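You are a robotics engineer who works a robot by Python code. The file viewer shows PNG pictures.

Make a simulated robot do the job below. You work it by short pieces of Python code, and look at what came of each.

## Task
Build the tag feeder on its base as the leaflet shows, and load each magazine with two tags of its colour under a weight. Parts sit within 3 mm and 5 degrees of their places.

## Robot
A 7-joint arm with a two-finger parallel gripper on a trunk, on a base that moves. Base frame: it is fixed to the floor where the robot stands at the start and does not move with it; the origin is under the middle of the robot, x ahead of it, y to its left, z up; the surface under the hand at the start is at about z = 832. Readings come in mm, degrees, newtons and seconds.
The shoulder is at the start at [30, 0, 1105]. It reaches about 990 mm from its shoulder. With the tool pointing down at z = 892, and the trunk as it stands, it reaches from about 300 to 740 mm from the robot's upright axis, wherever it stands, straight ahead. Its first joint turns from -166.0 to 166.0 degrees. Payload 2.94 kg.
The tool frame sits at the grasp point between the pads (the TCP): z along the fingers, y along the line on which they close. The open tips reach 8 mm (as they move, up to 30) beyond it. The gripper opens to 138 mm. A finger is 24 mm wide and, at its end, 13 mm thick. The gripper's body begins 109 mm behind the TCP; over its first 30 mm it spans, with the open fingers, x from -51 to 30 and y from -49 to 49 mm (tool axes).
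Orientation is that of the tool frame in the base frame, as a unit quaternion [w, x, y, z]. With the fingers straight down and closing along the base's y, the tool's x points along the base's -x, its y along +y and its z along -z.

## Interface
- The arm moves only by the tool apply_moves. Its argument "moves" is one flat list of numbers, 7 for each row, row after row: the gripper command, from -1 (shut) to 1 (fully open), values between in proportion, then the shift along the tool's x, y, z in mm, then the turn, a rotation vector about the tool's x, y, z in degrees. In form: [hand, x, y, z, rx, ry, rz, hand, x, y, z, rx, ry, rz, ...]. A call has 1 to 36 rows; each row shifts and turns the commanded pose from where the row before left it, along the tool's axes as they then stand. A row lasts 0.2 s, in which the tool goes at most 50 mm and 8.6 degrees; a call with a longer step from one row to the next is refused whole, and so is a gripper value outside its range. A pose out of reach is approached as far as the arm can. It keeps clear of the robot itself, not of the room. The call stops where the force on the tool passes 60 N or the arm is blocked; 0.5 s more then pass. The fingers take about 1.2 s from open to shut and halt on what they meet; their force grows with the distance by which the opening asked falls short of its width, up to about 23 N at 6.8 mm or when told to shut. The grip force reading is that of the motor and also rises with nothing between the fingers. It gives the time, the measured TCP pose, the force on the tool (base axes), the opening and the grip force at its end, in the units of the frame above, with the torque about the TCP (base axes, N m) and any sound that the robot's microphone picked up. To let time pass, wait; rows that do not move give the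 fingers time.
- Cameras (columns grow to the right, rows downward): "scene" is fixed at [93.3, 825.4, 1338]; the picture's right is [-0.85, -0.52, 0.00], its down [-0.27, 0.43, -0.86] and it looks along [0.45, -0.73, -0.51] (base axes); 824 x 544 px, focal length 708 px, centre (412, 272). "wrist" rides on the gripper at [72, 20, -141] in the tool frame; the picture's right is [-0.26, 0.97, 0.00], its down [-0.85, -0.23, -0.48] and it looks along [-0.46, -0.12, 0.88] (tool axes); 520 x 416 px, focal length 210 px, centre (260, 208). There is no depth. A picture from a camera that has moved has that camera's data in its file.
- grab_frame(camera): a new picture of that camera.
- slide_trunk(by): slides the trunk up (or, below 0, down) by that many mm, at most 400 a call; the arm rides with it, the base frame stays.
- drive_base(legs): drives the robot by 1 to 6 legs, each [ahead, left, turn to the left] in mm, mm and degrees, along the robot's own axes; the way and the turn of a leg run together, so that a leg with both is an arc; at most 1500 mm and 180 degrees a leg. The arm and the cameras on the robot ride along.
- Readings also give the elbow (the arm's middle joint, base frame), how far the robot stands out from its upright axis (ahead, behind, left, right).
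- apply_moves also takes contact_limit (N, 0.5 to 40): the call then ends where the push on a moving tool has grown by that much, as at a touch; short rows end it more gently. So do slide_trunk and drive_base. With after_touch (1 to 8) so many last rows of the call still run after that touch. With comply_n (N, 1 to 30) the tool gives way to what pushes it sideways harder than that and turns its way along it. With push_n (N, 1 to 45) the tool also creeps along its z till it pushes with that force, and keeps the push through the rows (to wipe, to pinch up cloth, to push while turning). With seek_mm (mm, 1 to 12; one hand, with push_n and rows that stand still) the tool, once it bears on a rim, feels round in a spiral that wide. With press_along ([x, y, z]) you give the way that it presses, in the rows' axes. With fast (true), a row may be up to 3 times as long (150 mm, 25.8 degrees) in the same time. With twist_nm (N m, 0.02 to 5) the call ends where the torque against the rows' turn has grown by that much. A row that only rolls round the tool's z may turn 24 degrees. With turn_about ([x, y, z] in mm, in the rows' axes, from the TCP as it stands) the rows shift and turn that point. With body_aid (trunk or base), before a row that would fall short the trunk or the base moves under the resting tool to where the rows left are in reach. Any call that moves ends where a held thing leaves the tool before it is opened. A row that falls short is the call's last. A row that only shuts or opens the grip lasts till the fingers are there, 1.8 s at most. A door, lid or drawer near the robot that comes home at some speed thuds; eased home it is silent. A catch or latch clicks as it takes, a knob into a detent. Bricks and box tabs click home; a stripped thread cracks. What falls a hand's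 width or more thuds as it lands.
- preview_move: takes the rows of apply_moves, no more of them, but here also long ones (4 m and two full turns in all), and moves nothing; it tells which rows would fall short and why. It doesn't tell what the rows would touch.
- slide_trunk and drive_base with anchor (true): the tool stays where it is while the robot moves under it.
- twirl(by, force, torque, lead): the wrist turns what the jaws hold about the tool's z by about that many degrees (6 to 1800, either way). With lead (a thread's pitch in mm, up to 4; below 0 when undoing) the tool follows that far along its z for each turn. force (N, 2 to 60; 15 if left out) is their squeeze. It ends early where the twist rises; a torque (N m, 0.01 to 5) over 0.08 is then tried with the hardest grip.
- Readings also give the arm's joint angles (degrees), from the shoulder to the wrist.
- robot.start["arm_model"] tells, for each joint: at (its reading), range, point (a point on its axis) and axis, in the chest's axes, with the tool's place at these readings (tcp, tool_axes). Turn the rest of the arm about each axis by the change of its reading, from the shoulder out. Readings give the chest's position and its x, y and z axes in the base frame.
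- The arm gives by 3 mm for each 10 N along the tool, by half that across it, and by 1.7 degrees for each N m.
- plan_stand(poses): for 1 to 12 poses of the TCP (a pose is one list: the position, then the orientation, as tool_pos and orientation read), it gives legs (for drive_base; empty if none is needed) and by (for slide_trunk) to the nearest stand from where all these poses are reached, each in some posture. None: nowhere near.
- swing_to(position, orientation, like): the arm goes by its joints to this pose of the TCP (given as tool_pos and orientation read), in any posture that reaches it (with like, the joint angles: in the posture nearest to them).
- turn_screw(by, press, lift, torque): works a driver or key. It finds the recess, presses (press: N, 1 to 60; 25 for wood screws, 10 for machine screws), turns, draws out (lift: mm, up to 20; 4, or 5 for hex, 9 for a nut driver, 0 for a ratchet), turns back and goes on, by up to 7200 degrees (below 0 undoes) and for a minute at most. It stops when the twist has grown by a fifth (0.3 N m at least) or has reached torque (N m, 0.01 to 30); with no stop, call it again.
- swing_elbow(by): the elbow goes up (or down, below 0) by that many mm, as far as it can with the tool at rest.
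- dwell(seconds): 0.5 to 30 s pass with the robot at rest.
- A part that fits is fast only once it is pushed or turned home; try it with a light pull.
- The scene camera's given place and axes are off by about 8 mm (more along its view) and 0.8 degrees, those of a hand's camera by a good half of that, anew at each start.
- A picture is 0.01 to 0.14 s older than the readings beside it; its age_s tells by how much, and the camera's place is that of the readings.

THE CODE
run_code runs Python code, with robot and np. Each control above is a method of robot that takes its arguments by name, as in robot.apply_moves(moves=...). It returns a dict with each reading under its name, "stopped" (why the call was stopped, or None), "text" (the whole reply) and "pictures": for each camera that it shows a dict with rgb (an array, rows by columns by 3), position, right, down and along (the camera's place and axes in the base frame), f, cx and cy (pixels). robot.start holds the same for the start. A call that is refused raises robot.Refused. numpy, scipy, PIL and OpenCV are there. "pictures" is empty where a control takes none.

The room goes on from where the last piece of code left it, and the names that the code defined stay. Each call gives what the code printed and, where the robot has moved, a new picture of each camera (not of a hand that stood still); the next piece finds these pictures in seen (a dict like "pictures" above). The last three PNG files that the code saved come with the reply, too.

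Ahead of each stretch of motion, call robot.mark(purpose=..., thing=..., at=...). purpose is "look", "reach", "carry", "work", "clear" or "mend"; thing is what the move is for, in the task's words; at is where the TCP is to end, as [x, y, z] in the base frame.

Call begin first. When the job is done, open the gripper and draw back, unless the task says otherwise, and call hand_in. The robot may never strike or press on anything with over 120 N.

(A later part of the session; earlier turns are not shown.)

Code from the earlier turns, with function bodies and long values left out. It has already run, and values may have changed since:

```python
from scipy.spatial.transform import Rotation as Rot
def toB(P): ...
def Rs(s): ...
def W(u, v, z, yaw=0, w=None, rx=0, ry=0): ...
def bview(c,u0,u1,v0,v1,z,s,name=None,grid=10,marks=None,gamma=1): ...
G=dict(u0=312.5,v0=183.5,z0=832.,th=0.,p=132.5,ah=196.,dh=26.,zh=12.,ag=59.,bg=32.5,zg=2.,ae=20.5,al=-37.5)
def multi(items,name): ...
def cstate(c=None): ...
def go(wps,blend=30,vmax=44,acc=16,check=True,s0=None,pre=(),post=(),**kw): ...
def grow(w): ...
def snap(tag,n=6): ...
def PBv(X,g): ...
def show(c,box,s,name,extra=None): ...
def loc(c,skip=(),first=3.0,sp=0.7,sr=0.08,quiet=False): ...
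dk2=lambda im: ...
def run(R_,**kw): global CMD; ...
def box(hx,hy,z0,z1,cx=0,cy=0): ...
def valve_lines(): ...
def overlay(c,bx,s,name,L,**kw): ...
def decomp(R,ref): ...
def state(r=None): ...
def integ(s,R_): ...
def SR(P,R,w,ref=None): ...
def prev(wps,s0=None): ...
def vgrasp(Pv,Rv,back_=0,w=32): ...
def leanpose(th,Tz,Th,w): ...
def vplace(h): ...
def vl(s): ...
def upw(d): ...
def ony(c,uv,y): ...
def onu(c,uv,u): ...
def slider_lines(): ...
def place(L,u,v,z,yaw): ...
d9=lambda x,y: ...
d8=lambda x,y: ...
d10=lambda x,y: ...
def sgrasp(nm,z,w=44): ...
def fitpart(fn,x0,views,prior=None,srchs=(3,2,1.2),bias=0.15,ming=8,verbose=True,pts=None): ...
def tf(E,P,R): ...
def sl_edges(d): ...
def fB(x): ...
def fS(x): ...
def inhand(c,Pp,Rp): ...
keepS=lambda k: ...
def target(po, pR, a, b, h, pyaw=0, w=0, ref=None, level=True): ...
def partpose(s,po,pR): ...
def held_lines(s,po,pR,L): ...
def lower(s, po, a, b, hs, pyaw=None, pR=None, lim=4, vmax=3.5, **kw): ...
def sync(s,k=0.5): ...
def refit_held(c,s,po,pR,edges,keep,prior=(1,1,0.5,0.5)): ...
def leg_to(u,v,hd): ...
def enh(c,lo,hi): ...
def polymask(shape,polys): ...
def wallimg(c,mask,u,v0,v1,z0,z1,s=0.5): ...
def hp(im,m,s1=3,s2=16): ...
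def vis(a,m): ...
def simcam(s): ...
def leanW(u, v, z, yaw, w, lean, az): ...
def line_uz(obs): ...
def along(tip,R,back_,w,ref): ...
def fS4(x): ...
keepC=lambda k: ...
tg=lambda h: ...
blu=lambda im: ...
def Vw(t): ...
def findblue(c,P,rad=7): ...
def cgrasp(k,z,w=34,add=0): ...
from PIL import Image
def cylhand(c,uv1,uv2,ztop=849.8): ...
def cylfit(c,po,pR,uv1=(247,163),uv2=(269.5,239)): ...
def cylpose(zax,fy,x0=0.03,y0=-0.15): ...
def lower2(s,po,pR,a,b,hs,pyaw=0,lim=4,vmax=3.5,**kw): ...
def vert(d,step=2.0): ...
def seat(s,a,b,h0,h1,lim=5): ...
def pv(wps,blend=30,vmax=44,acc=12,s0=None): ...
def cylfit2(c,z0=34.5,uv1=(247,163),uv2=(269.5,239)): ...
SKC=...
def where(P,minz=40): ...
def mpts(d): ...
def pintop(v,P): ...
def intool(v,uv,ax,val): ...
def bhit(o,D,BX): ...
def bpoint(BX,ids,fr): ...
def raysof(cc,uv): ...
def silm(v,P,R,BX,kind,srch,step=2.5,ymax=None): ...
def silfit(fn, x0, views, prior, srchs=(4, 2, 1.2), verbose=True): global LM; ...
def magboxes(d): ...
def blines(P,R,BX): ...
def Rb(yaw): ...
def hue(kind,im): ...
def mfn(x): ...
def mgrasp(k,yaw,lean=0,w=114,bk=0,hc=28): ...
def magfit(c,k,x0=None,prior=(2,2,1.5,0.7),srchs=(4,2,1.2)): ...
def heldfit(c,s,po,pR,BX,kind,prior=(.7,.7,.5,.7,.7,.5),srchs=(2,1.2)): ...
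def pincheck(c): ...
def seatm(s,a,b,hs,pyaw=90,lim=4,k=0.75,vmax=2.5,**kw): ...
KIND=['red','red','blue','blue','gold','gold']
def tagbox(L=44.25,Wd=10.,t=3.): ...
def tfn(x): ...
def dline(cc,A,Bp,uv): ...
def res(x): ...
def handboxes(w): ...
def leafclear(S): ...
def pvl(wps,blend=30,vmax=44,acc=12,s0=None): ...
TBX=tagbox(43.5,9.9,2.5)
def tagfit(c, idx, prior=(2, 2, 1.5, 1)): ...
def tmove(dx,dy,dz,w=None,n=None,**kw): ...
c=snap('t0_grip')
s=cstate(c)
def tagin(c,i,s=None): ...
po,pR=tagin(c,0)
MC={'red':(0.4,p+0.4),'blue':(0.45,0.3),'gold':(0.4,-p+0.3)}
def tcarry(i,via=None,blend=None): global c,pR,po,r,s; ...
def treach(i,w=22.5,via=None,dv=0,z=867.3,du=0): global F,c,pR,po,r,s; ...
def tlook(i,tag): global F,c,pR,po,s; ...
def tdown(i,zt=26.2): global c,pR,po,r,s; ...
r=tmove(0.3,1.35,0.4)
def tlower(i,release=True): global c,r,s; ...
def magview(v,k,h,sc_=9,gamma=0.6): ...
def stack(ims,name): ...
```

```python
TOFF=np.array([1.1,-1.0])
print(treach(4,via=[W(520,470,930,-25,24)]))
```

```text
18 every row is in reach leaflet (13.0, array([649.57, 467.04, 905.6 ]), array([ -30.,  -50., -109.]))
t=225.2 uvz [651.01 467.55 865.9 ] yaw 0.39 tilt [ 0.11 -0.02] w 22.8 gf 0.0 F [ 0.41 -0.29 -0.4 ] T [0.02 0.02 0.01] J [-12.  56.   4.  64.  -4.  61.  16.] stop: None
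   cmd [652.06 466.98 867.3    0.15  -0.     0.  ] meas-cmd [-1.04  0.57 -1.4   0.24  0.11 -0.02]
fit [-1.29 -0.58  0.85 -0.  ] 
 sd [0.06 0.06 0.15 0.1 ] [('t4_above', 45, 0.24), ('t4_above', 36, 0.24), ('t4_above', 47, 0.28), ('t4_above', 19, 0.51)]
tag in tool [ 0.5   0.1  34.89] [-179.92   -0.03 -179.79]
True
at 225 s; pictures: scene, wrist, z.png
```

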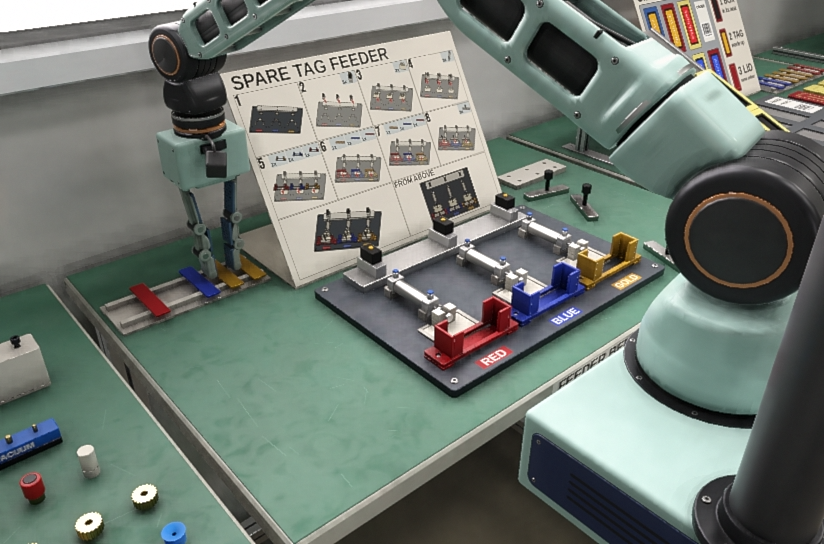

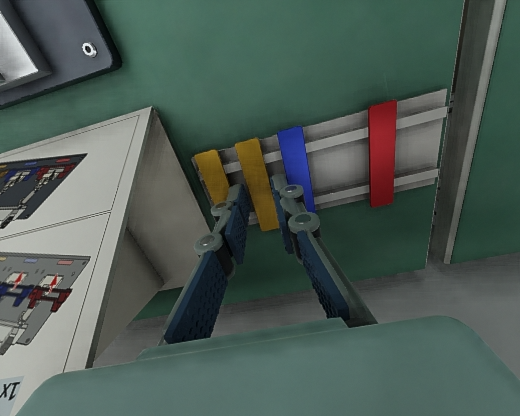

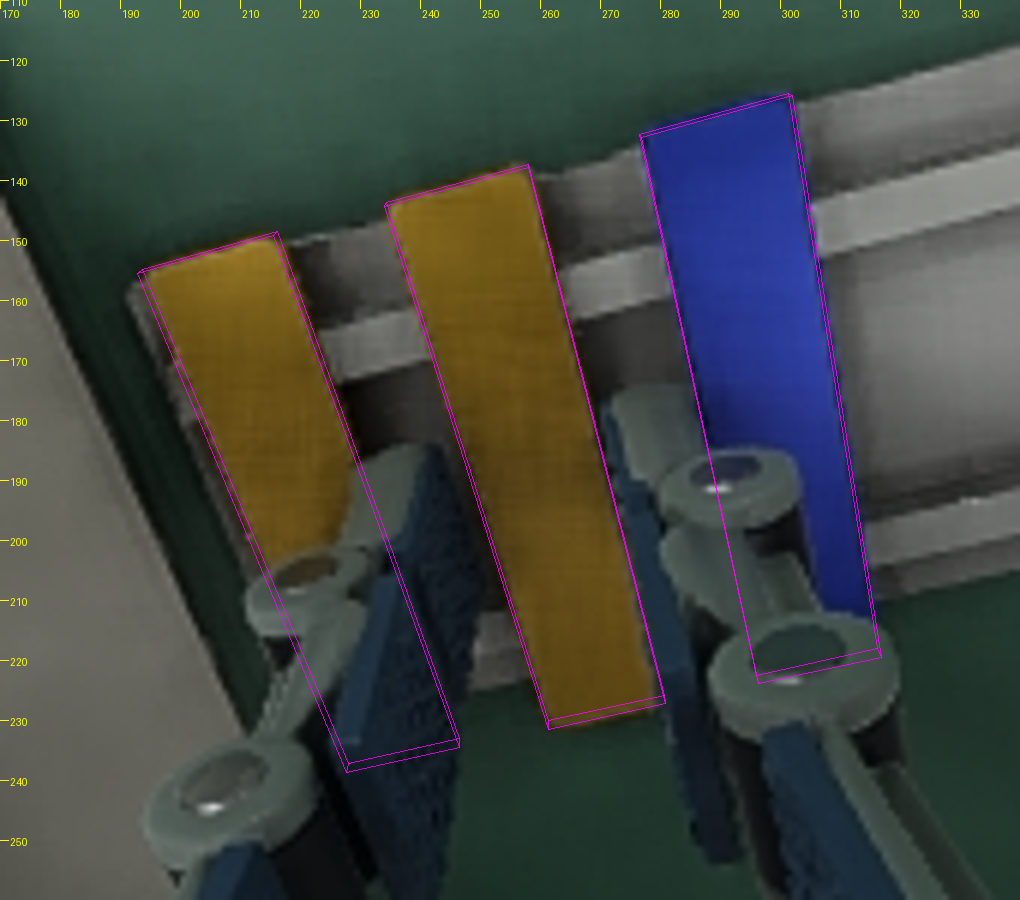

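```python
ok=tdown(4); print(ok)
if ok and tcarry(4,via=[W(510,470,932,-18,0)]):
    show(c,(120,60,400,280),4,'z.png',extra=blines(s[:3]+Rs(s).apply(po),Rs(s)*pR,TBX))
```

```text
t=226.6 uvz [649.97 468.9  856.6 ] yaw 0.16 tilt [0.02 0.11] w 22.8 gf 0.0 F [-0.02  0.41 -0.4 ] T [-0.05 -0.01 -0.01] J [-12.  56.   4.  64.  -4.  60.  16.] stop: None
   cmd [652.06 467.04 858.61   0.15  -0.     0.  ] meas-cmd [-2.09  1.86 -2.01  0.01  0.02  0.11]
fit [ 0.03  0.17  0.25 -0.06] 
 sd [0.06 0.06 0.14 0.1 ] [('t4_down', 46, 0.25), ('t4_down', 35, 0.24), ('t4_down', 45, 0.38), ('t4_down', 19, 0.53)]
tag in tool [ 0.53 -0.02 26.39] [-179.94    0.04 -179.9 ]
t=227.1 uvz [649.9  468.77 856.7 ] yaw 0.16 tilt [0.02 0.11] w 19.8 gf 23.2 F [-0.06  0.19  0.2 ] T [0.02 0.01 0.02] J [-12.  56.   4.  64.  -4.  60.  16.] stop: None
    mean force [0.11, -0.07, 0.07]
   cmd [652.06 467.04 858.61   0.15  -0.     0.  ] meas-cmd [-2.16  1.73 -1.91  0.01  0.02  0.11]
fit [-0.06  0.18  0.35 -0.02] 
 sd [0.06 0.07 0.16 0.1 ] [('t4_grip', 46, 0.25), ('t4_grip', 38, 0.21), ('t4_grip', 20, 0.48)]
fit [-0.11  0.18  0.41  0.05] 
 sd [0.1  0.1  0.19 0.11] [('t4_grip', 34, 0.25)]
in hand [ 0.6   0.07 26.34] [-179.94    0.04  179.62]
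True
24 every row is in reach leaflet (13.2, array([651.45, 467.05, 902.88]), array([ -30.,  -50., -109.]))
t=232.4 uvz [310.37  51.   901.5 ] yaw -89.85 tilt [-0.07  0.09] w 19.8 gf 22.9 F [-0.03  0.1  -0.6 ] T [0.01 0.01 0.01] J [ 21.  20. -26. 125.  15.  37.  34.] stop: None
   cmd [311.88  51.08 904.21 -90.21   0.    -0.  ] meas-cmd [-1.51 -0.07 -2.71  0.36 -0.07  0.09]
loc t4_hover n 91 0 med 0.11 d [ 0.47 -0.03  0.61 -0.02  0.06 -0.04] sd [0.31 0.26 0.16] plate pose [   0.56 -132.85  902.47  -90.1    -0.06    0.07    0.  ]
[   0.65 -132.22   44.26  -89.72    0.03    0.12]
at 232 s; pictures: scene, wrist, z.png
```

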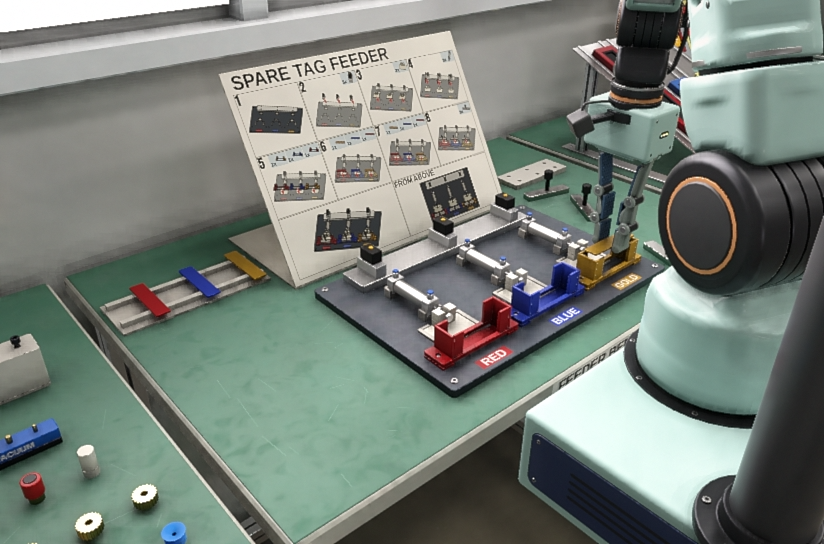

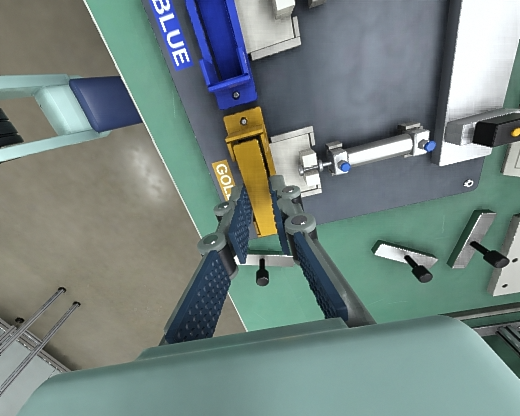

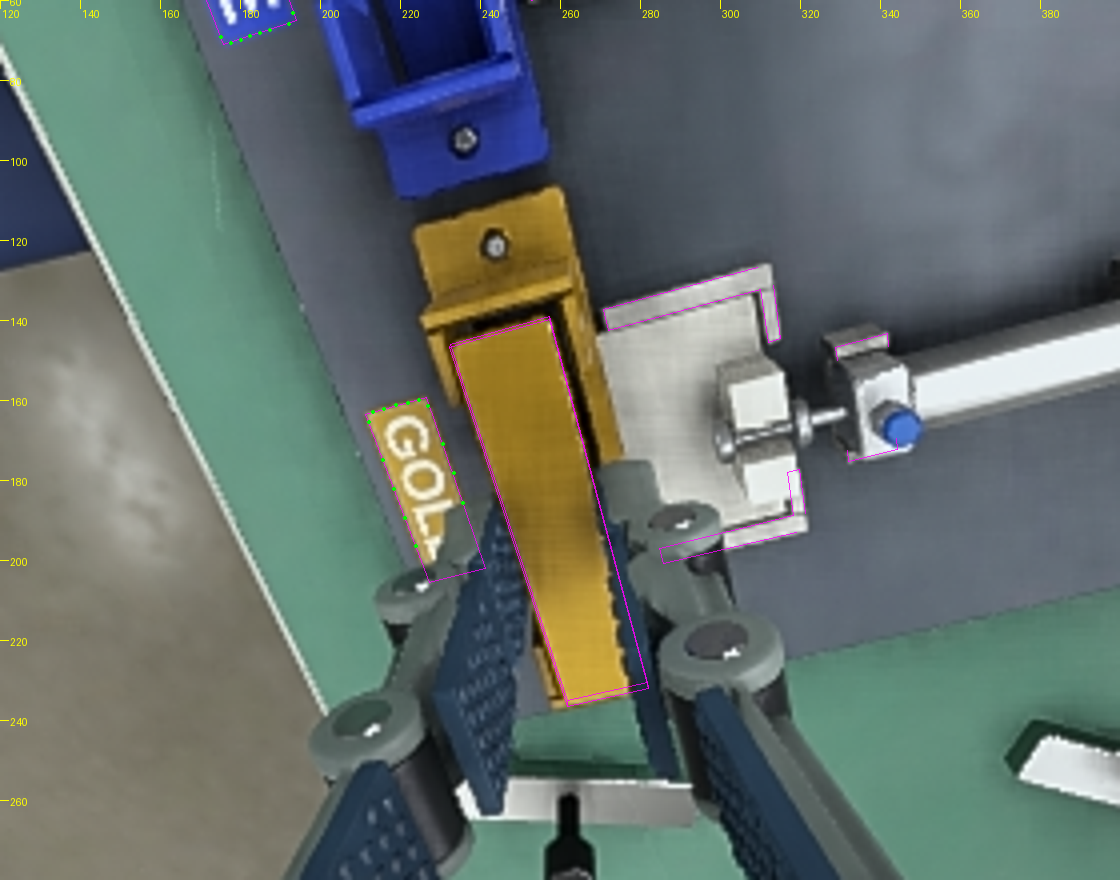

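```python
def tlower(i,release=True):
    global c,s,r
    a,b=MC[KIND[i]]; htip=12.0; h=htip+30-po[2]; h0=partpose(s,po,pR)[2]
    r=seatm(s,a-0.8,b,[min(42.5,h0-1.5),h],pyaw=-90,lim=3,k=0.8,vmax=5)
    c=c0=snap('t%d_set'%i); s=loc(c,skip=SKC,first=3,sp=1.5); cur=partpose(s,po,pR); print(cur,'tips',s[2]-30-G['z0'])
    if release and cur[2]<h+2.5:
        robot.mark(purpose='clear',thing=KIND[i]+' tag',at=[float(x) for x in s[:3]+[0,0,60]])
        r=run([grow(28)]); c=snap('t%d_in'%i); s=loc(c,skip=SKC,first=3,sp=1.5)
    stack([magview(c0,KIND[i],cur[2]+2.5),magview(c,KIND[i],2.5 if i%2==0 else 5)],'z.png')
tlower(4)
```

```text
shift [-0.85  0.39]
t=234.3 uvz [310.58  52.01 874.3 ] yaw -90.36 tilt [-0.07  0.09] w 19.8 gf 22.9 F [-0.19 -0.06  0.7 ] T [-0.    0.01  0.  ] J [ 22.  24. -24. 126.  18.  33.  32.] stop: None
   cmd [311.01  51.43 875.61 -90.43  -0.    -0.  ] meas-cmd [-0.43  0.58 -1.31  0.07 -0.07  0.09]
loc t4_set n 76 0 med 0.13 d [-0.08 -0.16  0.96  0.01  0.02  0.01] sd [0.28 0.24 0.14] plate pose [   0.44 -131.99  875.35  -90.58   -0.06    0.13    0.  ]
[   0.54 -131.33   17.14  -90.2     0.09    0.12] tips 13.479619141403987
t=234.9 uvz [310.55  52.11 874.3 ] yaw -90.36 tilt [-0.07  0.09] w 27.9 gf 0.0 F [-0.29 -0.09 -0.3 ] T [ 0.02  0.03 -0.02] J [ 22.  24. -24. 126.  18.  33.  32.] stop: None
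    mean force [0.01, -0.1, 0.29]
   cmd [311.01  51.43 875.61 -90.43  -0.    -0.  ] meas-cmd [-0.46  0.68 -1.31  0.07 -0.07  0.09]
loc t4_in n 74 0 med 0.15 d [-0.13 -0.2   0.89  0.01  0.01  0.01] sd [0.28 0.24 0.15] plate pose [   0.39 -131.96  875.28  -90.59   -0.06    0.12   28.  ]
at 235 s; pictures: scene, wrist, z.png
```

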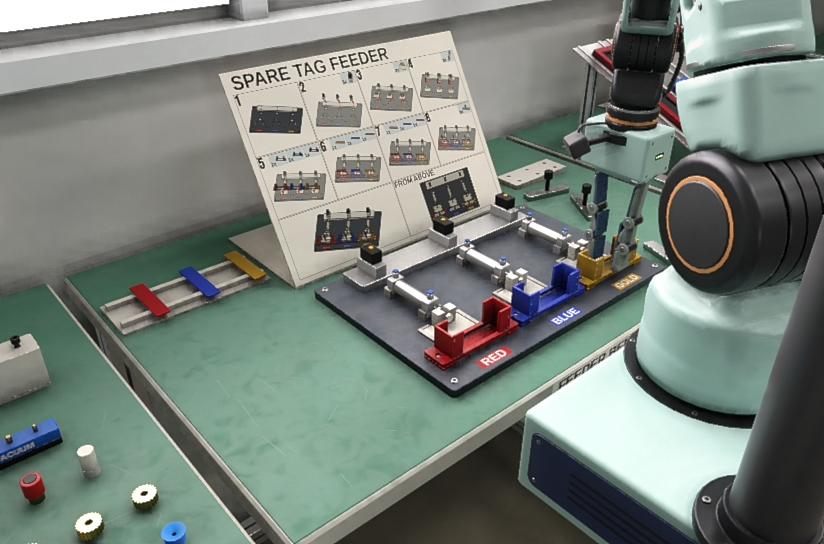

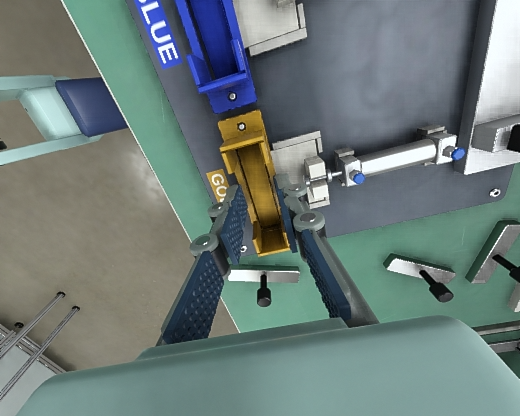

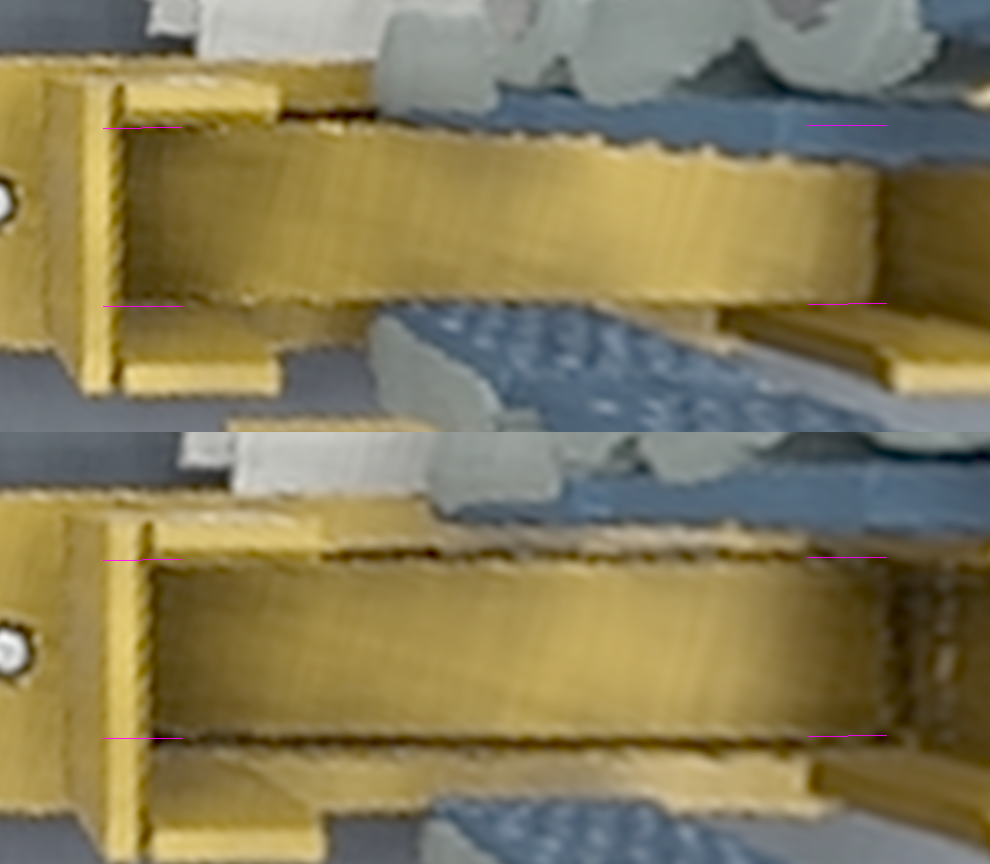

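```python
def tpick(i,via=None):
    global r,c,s,po,pR
    if not treach(i,w=32,via=via,z=858.8): return False
    if abs(po[1])>4 or abs(po[0])>4: return False
    dz=po[2]-26.2
    r=run(([[26/69-1,0,po[1]*0.5,dz,0,0,0]] if abs(dz)>0.8 else [])+[grow(0)]); c=snap('t%d_grip'%i); s=cstate(c); po,pR=tagin(c,i); return 19<r['width']<21.5 and po[2]<27.5
ok=tpick(1,via=[W(490,440,930,-30,30)]); print(ok)
if ok and tcarry(1):
    show(c,(120,60,400,280),4,'z.png',extra=blines(s[:3]+Rs(s).apply(po),Rs(s)*pR,TBX))
```

```text
21 every row is in reach leaflet (72.0, array([555.4 , 493.36, 923.93]), array([-12.  , -28.9 ,  29.78]))
t=239.6 uvz [650.97 573.95 858.3 ] yaw 0.39 tilt [-0.08  0.24] w 31.3 gf 0.0 F [-0.06  0.19  0.  ] T [ 0.01 -0.02  0.01] J [-21.  64.   4.  49.  -4.  68.  24.] stop: None
   cmd [651.71 572.08 858.8    0.15   0.     0.  ] meas-cmd [-0.73  1.86 -0.5   0.24 -0.08  0.24]
fit [-0.55 -0.07  0.24 -0.03] 
 sd [0.09 0.07 0.13 0.1 ] [('t1_above', 43, 0.24), ('t1_above', 29, 0.23), ('t1_above', 33, 0.31)]
tag in tool [ 0.6  -1.16 27.37] [ 179.92    0.26 -179.8 ]
t=240.2 uvz [650.14 573.27 857.6 ] yaw 0.39 tilt [-0.08  0.24] w 19.9 gf 22.9 F [ 0.94 -0.33  0.2 ] T [-0.01  0.02  0.02] J [-21.  64.   4.  50.  -4.  67.  24.] stop: None
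   cmd [651.71 571.51 857.63   0.15   0.     0.  ] meas-cmd [-1.57  1.76 -0.03  0.24 -0.08  0.24]
fit [-0.97 -0.1   0.71 -0.22] 
 sd [0.09 0.18 0.22 0.13] [('t1_grip', 35, 0.1), ('t1_grip', 33, 0.23)]
fit [-1.08  0.13  0.14  0.1 ] 
 sd [0.11 0.09 0.16 0.2 ] [('t1_grip', 34, 0.21)]
in hand [-0.26 -0.1  26.18] [ 179.95    0.24 -179.92]
True
19 every row is in reach leaflet (82.7, array([550.33, 495.45, 928.87]), array([-12.  , -23.5 ,  30.13]))
t=244.5 uvz [309.   315.36 903.3 ] yaw -89.37 tilt [0.12 0.23] w 19.9 gf 23.1 F [-0.07 -0.44  0.2 ] T [-0.03 -0.01 -0.01] J [-19.   6. -18. 144.   4.  31.  86.] stop: None
   cmd [311.26 316.1  904.05 -89.75   0.    -0.  ] meas-cmd [-2.26 -0.75 -0.75  0.37  0.12  0.23]
loc t1_hover n 103 0 med 0.11 d [ 1.06  1.21 -0.14 -0.03  0.1   0.05] sd [0.4  0.2  0.21] plate pose [  0.05 132.94 904.08 -89.47   0.19   0.13   0.  ]
[ -0.13 132.74  46.03 -89.55  -0.11  -0.24]
at 244 s; pictures: scene, wrist, z.png
```

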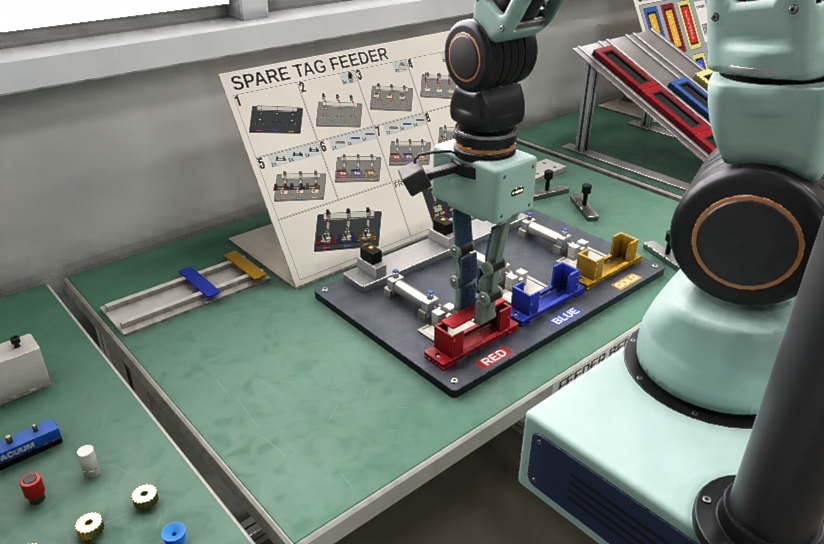

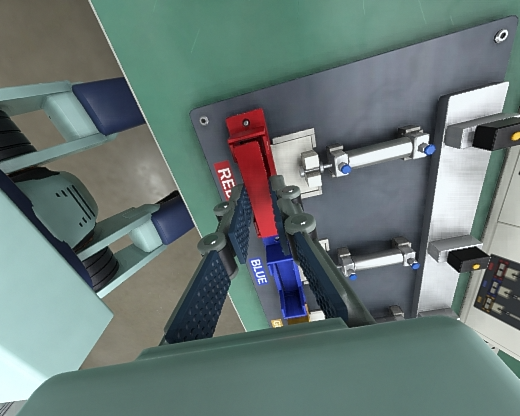

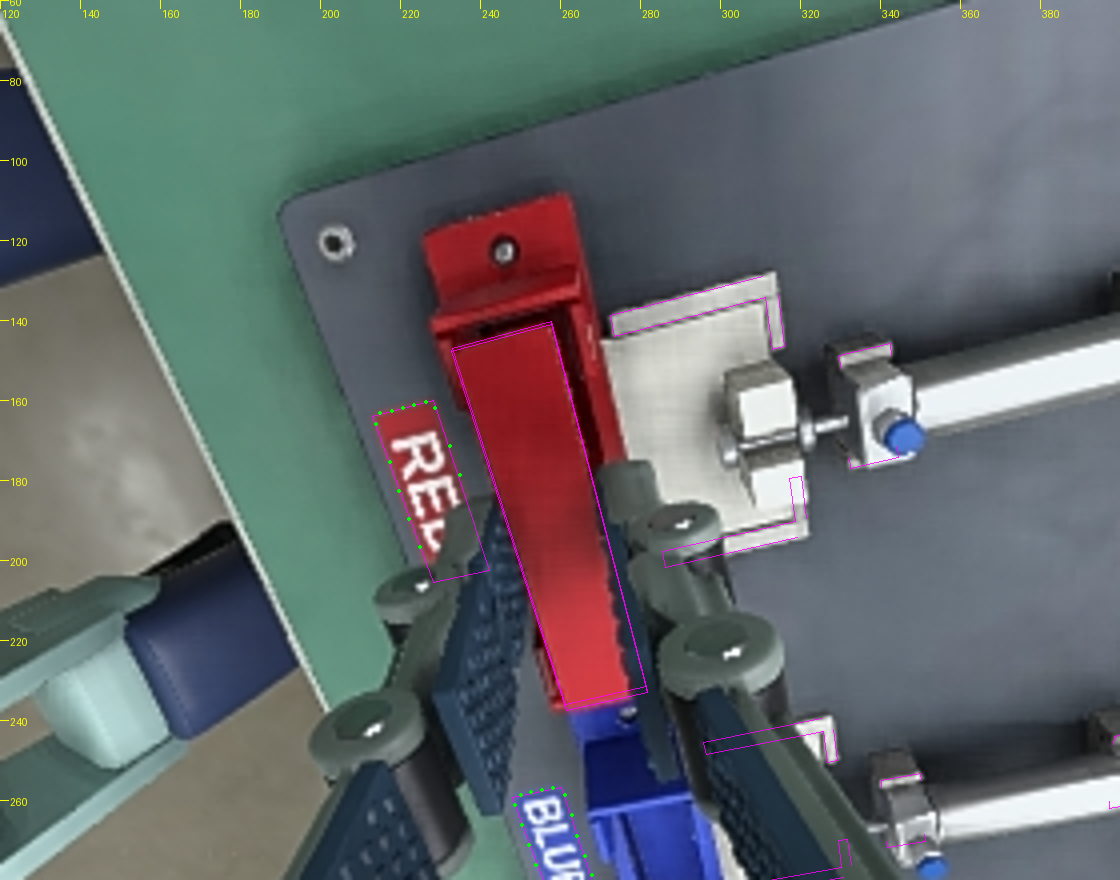

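```python
tlower(1)
```

```text
shift [-0.22 -0.25]
t=246.5 uvz [308.82 317.6  871.8 ] yaw -89.79 tilt [0.14 0.39] w 19.9 gf 22.7 F [ 0.81 -0.59 -0.9 ] T [ 0.   -0.01 -0.03] J [-17.  12. -17. 145.   9.  24.  82.] stop: None
   cmd [311.14 315.79 873.84 -90.11  -0.     0.  ] meas-cmd [-2.32  1.81 -2.04  0.32  0.14  0.39]
loc t1_set n 82 0 med 0.11 d [ 0.69  0.17  1.12 -0.07  0.17  0.  ] sd [0.37 0.16 0.19] plate pose [ -0.33 133.54 873.52 -89.93   0.25   0.16   0.  ]
[ -0.54 133.35  15.47 -90.01  -0.09  -0.29] tips 11.651835395304715
t=247.5 uvz [308.85 317.51 871.8 ] yaw -89.79 tilt [0.14 0.39] w 27.9 gf 0.0 F [0.04 0.54 0.2 ] T [-0.02  0.    0.01] J [-17.  12. -17. 145.   9.  24.  82.] stop: None
    mean force [-0.18, 0.11, 0.02]
   cmd [311.14 315.79 873.84 -90.11  -0.     0.  ] meas-cmd [-2.29  1.72 -2.04  0.32  0.14  0.39]
loc t1_in n 81 0 med 0.12 d [ 0.57  0.15  1.22 -0.04  0.16  0.01] sd [0.37 0.16 0.19] plate pose [ -0.41 133.48 873.58 -89.92   0.25   0.19  28.  ]
at 248 s; pictures: scene, wrist, z.png
```

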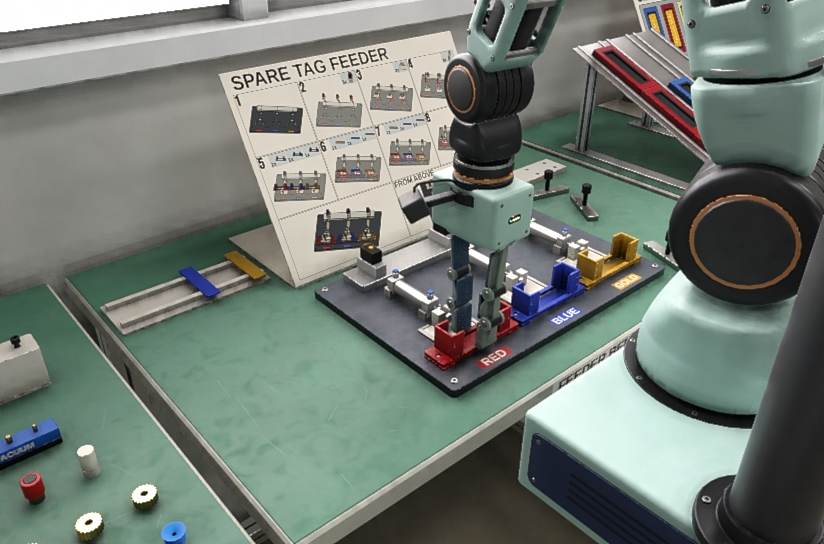

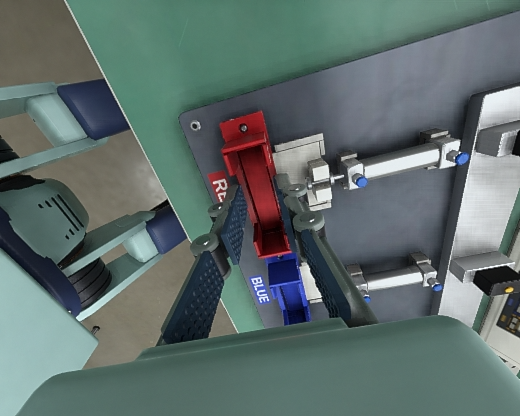

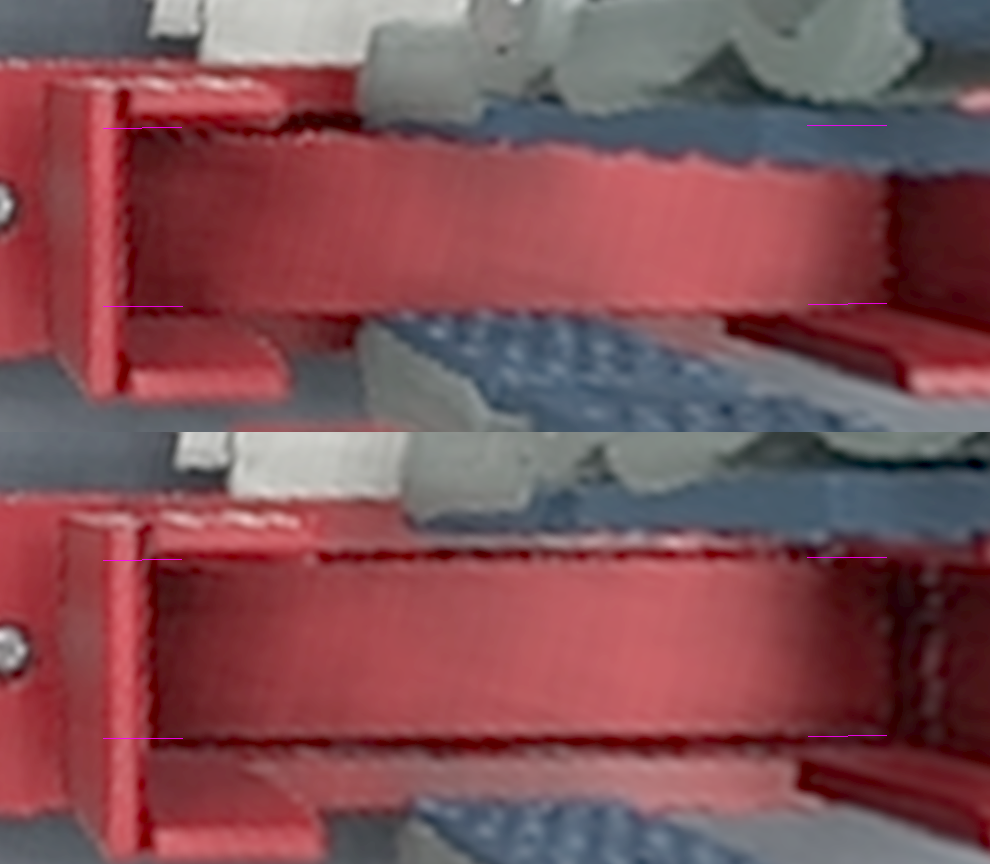

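```python
ok=tpick(3,via=[W(520,475,930,-28,30)]); print(ok)
if ok and tcarry(3,via=[W(535,455,932,-22,0)]):
    show(c,(120,60,400,280),4,'z.png',extra=blines(s[:3]+Rs(s).apply(po),Rs(s)*pR,TBX))
```

```text
18 every row is in reach leaflet (46.2, array([642.8 , 500.18, 907.27]), array([ -30.,  -50., -109.]))
t=251.7 uvz [651.73 503.59 858.3 ] yaw 0.28 tilt [0.05 0.34] w 32.4 gf 0.0 F [ 0.25 -0.13 -0.7 ] T [0.   0.03 0.02] J [-15.  59.   4.  59.  -3.  63.  19.] stop: None
   cmd [651.97 502.06 858.8    0.15  -0.     0.  ] meas-cmd [-0.24  1.53 -0.5   0.13  0.05  0.34]
fit [-0.6  -0.74  1.05 -0.29] 
 sd [0.09 0.08 0.22 0.12] [('t3_above', 44, 0.16), ('t3_above', 24, 0.33)]
tag in tool [ 1.17 -1.13 26.3 ] [-179.94    0.39 -179.73]
t=252.5 uvz [651.82 503.62 858.4 ] yaw 0.28 tilt [0.05 0.34] w 19.9 gf 23.0 F [-0.38  0.2   0.5 ] T [0.01 0.01 0.02] J [-15.  59.   4.  59.  -3.  63.  19.] stop: None
    mean force [0.21, 0.03, -0.21]
   cmd [651.97 502.06 858.8    0.15  -0.     0.  ] meas-cmd [-0.15  1.56 -0.4   0.13  0.05  0.34]
fit [-0.54 -0.45  1.12 -0.29] 
 sd [0.16 0.34 0.52 0.26] [('t3_grip', 29, 0.36)]
fit [-0.69 -1.12 -2.96  0.  ] 
 sd [0.1  0.13 0.24 0.1 ] [('t3_grip', 44, 0.4)]
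in hand [ 1.34 -1.52 26.34] [-179.93    0.37 -177.07]
True
21 every row is in reach leaflet (45.2, array([642.88, 498.4 , 913.42]), array([ -30.,  -50., -109.]))
t=257.1 uvz [312.74 182.98 903.5 ] yaw -86.67 tilt [-0.09 -0.07] w 19.9 gf 22.9 F [-0.2  -0.38  0.  ] T [-0.    0.04 -0.02] J [  2.  10. -24. 138.   8.  32.  54.] stop: None
   cmd [313.2  182.45 904.21 -86.9    0.    -0.  ] meas-cmd [-0.47  0.53 -0.71  0.23 -0.09 -0.07]
loc t3_hover n 102 0 med 0.12 d [0.22 0.65 0.98 0.01 0.1  0.09] sd [0.29 0.19 0.15] plate pose [  2.84  -0.41 904.33 -86.71  -0.01  -0.06   0.  ]
[  1.25   0.82  46.12 -89.64  -0.43   0.08]
at 257 s; pictures: scene, wrist, z.png
```

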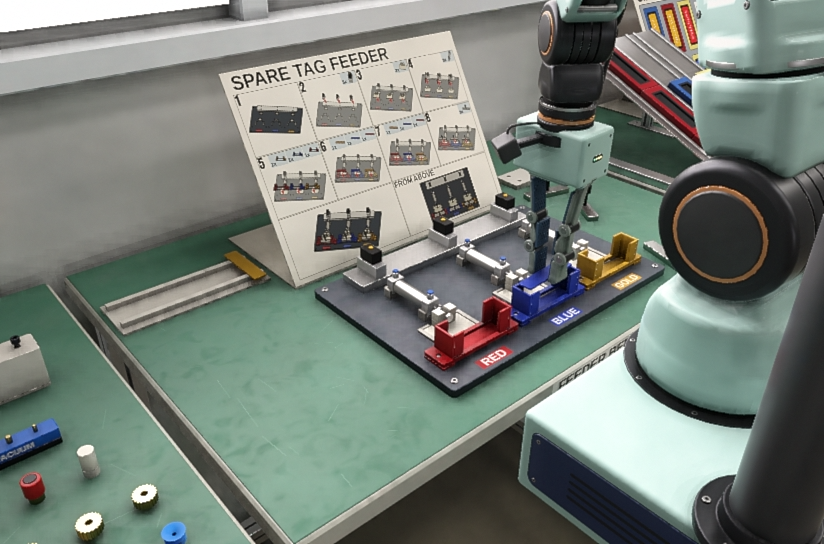

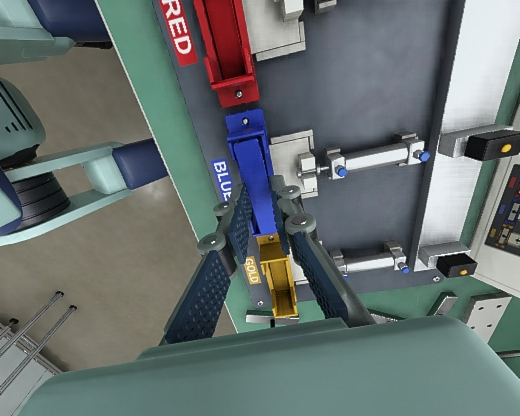

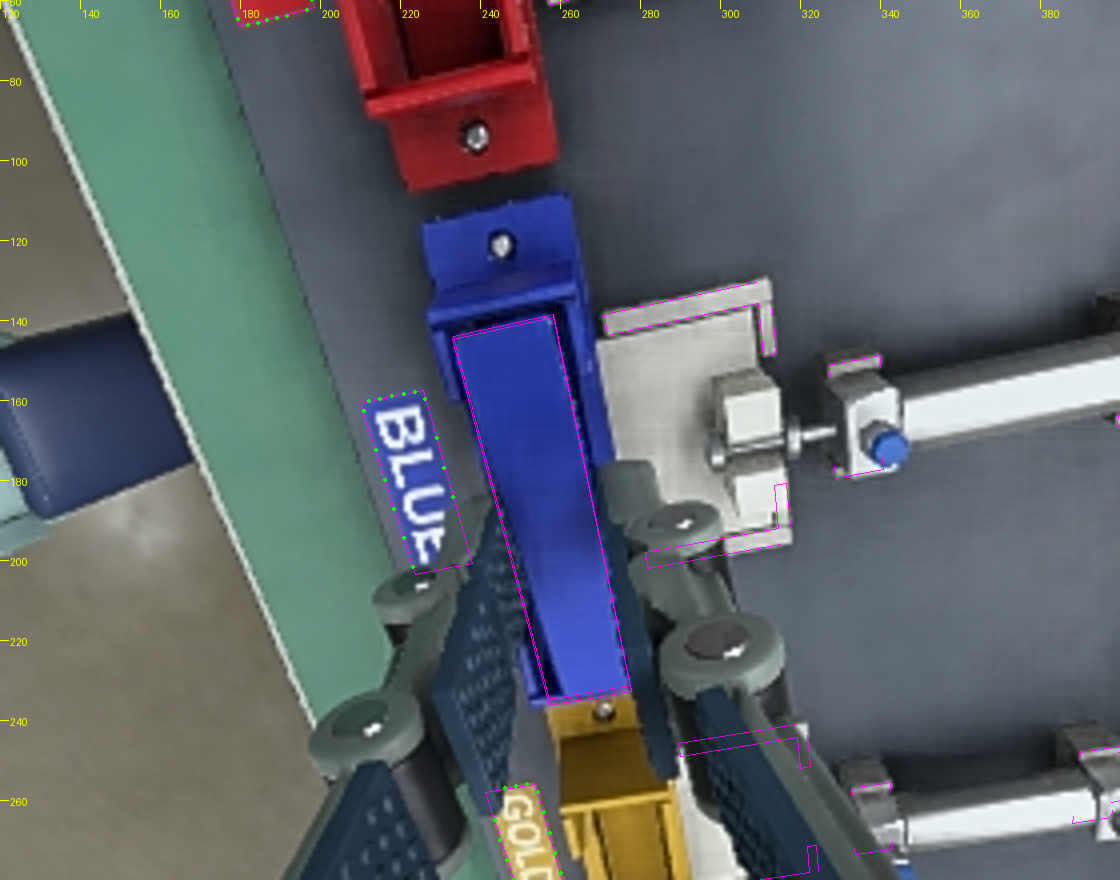

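```python
po=np.array([1.3,-0.1,26.34]); pR=Rot.from_euler('xyz',[-179.93,0.37,179.8],degrees=True); cur=partpose(s,po,pR); print(cur)
a,b=MC['blue']; t=s.copy(); t[3]+=-90-cur[3]; d=PBv([a-0.3,b,0],G)-(t[:3]+Rs(t).apply(po)); d[2]=0; t[:3]+=d*0.8; t[2]-=3
r=go([t],s0=s,vmax=6,acc=4)
c=snap('t3_hover2'); s=loc(c,skip=SKC,first=3,sp=1.5); print(partpose(s,po,pR))
show(c,(180,90,320,260),6,'z.png',extra=blines(s[:3]+Rs(s).apply(po),Rs(s)*pR,TBX))
```

```text
[  2.67   0.85  46.12 -86.51  -0.43   0.08]
t=257.9 uvz [310.63 183.68 900.6 ] yaw -90.52 tilt [-0.16  0.03] w 19.9 gf 22.8 F [-0.07 -0.13 -0.3 ] T [ 0.   -0.01  0.04] J [  2.  11. -24. 139.   8.  32.  58.] stop: None
   cmd [311.12 182.01 901.21 -90.39   0.    -0.  ] meas-cmd [-0.49  1.67 -0.61 -0.13 -0.16  0.03]
loc t3_hover2 n 100 0 med 0.12 d [ 0.26  0.34  1.04 -0.04  0.12  0.09] sd [0.29 0.2  0.15] plate pose [  0.55  -0.75 901.8  -90.58  -0.01  -0.02   0.  ]
[  0.47   0.54  43.59 -90.38  -0.39   0.08]
at 258 s; pictures: scene, wrist, z.png
```

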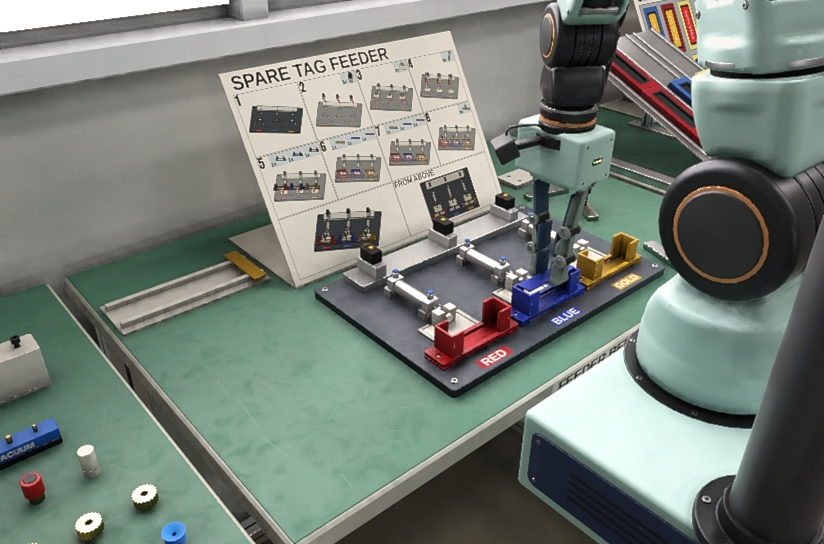

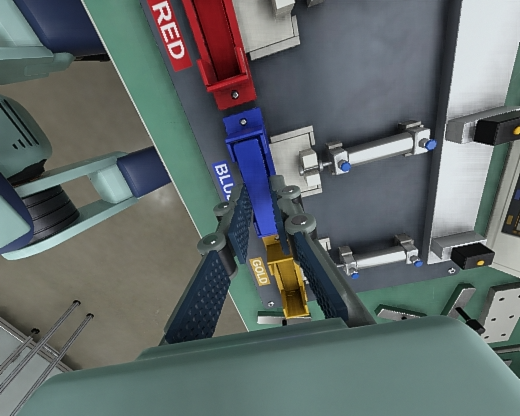

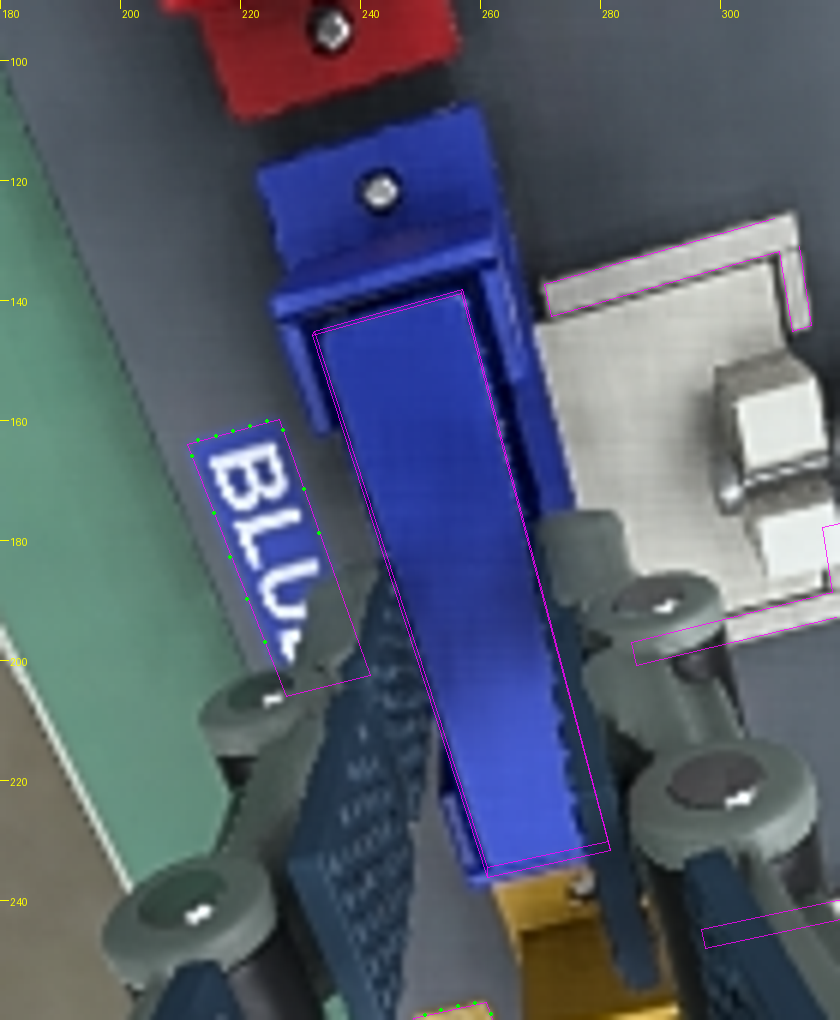

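```python
MC['blue']=(0.8,0.3); tlower(3); MC['blue']=(0.45,0.3)
```

```text
shift [-0.37 -0.2 ]
t=259.9 uvz [311.98 183.06 872.5 ] yaw -89.95 tilt [0.09 0.07] w 19.9 gf 22.6 F [ 0.13 -0.07 -0.7 ] T [-0.02  0.    0.03] J [  5.  16. -22. 140.  13.  26.  53.] stop: None
   cmd [310.75 181.83 873.28 -90.08   0.    -0.  ] meas-cmd [ 1.23  1.23 -0.78  0.14  0.09  0.07]
loc t3_set n 103 0 med 0.16 d [-0.11  0.23  0.54 -0.05  0.11  0.08] sd [0.25 0.17 0.14] plate pose [  1.3   -1.   873.44 -90.04   0.07  -0.04   0.  ]
[  1.17   0.28  15.23 -89.84  -0.41  -0.  ] tips 11.567983228645403
t=260.5 uvz [311.85 183.12 872.5 ] yaw -89.95 tilt [0.09 0.07] w 27.6 gf 0.1 F [ 0.18 -0.26  0.5 ] T [-0.04  0.01 -0.03] J [  5.  16. -22. 140.  13.  26.  53.] stop: None
    mean force [-0.09, -0.08, -0.2]
   cmd [310.75 181.83 873.28 -90.08   0.    -0.  ] meas-cmd [ 1.11  1.3  -0.78  0.14  0.09  0.07]
loc t3_in n 101 0 med 0.18 d [-0.08 -0.06  0.69  0.02  0.1   0.05] sd [0.25 0.16 0.13] plate pose [  1.24  -1.06 873.5  -90.07   0.09   0.03  28.  ]
at 261 s; pictures: scene, wrist, z.png
```

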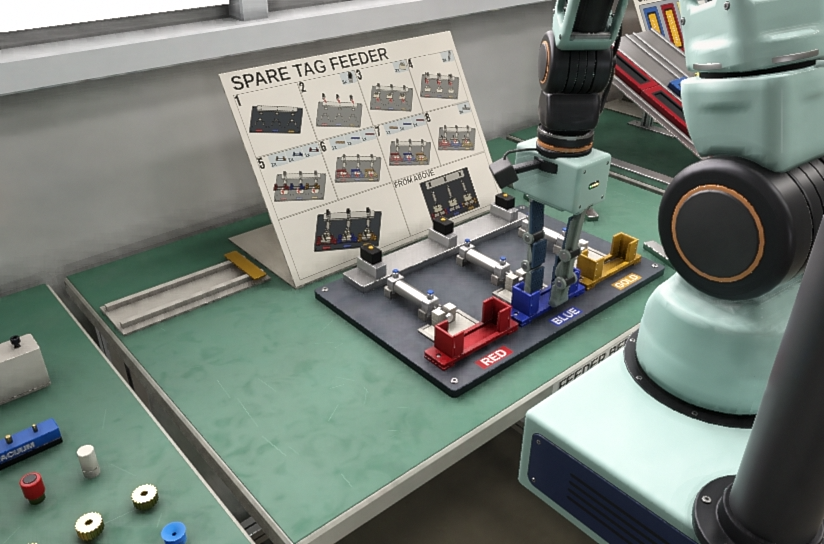

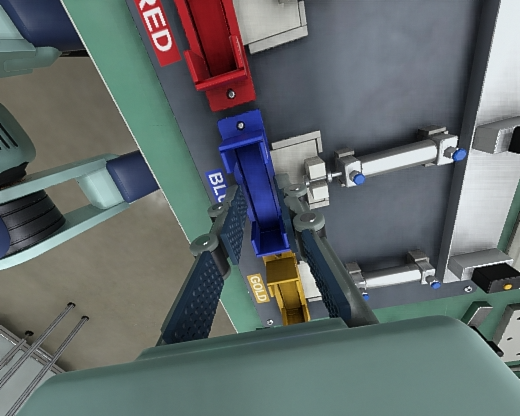

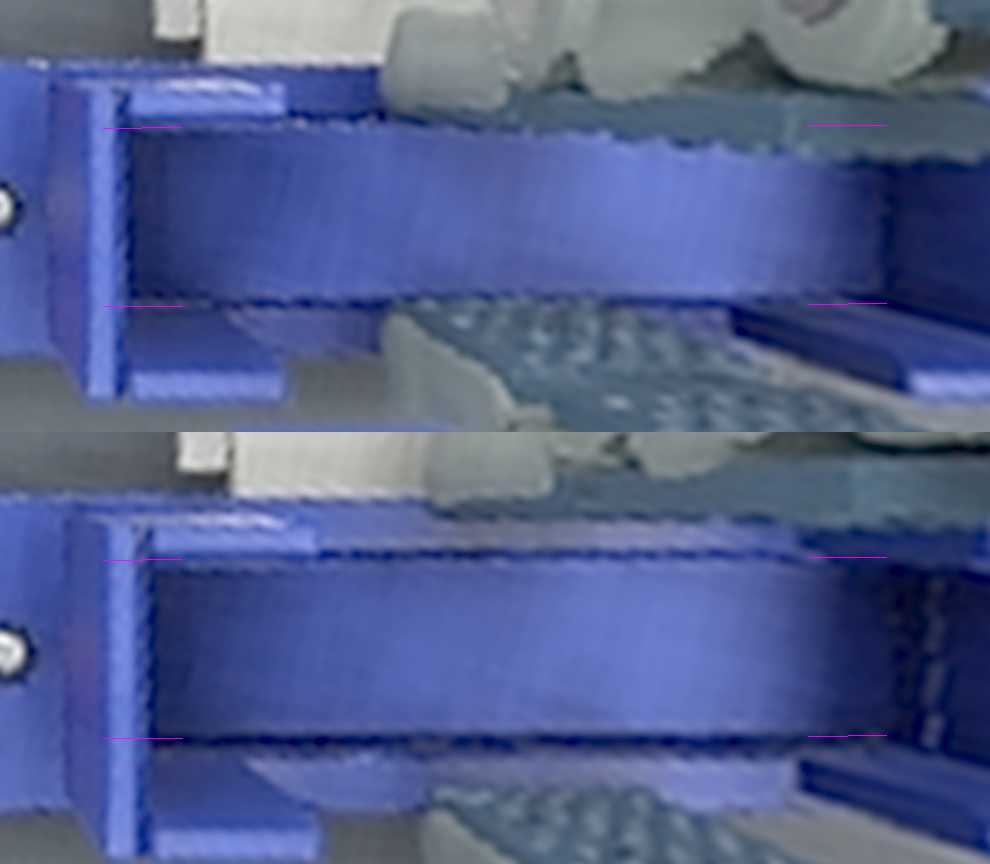

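```python
def tipoff(w): return 30-100*(0.998-np.cos(np.arcsin(w/200-0.063)))
for vc in(460,464,468,474):
    for uc in(653,656):
        w=2*(vc-420.3); out=[]
        for zt in(827.5,837,845):
            q=W(uc,vc,zt+tipoff(w),0.3,w); out.append(leafclear(np.array([q,q]))[0])
        print(vc,uc,round(w),round(tipoff(w),1),out)
v=Vw('t3_above'); 
stack([bview(v,600,700,400,560,831,6),bview(v,600,700,400,560,823,6)],'z.png')
for t in['red_open','red_grip']:
    v=Vw(t); s_=cstate(v); overlay(v,(290,140,400,240),8,'z_%s.png'%t,blines(s_[:3],Rs(s_),handboxes(v['w'])[[7,8]]))
```

```text
460 653 79 24.5 [0.0, 0.0, 0.0]
460 656 79 24.5 [0.0, 0.0, 0.0]
464 653 87 22.9 [0.0, 0.0, 0.0]
464 656 87 22.9 [0.0, 0.0, 0.0]
468 653 95 21.2 [0.9, 0.0, 0.0]
468 656 95 21.2 [1.3, 0.0, 0.0]
474 653 107 18.3 [1.6, 0.0, 0.0]
474 656 107 18.3 [3.7, 0.0, 0.0]
at 261 s; pictures: z.png, z_red_open.png, z_red_grip.png
```

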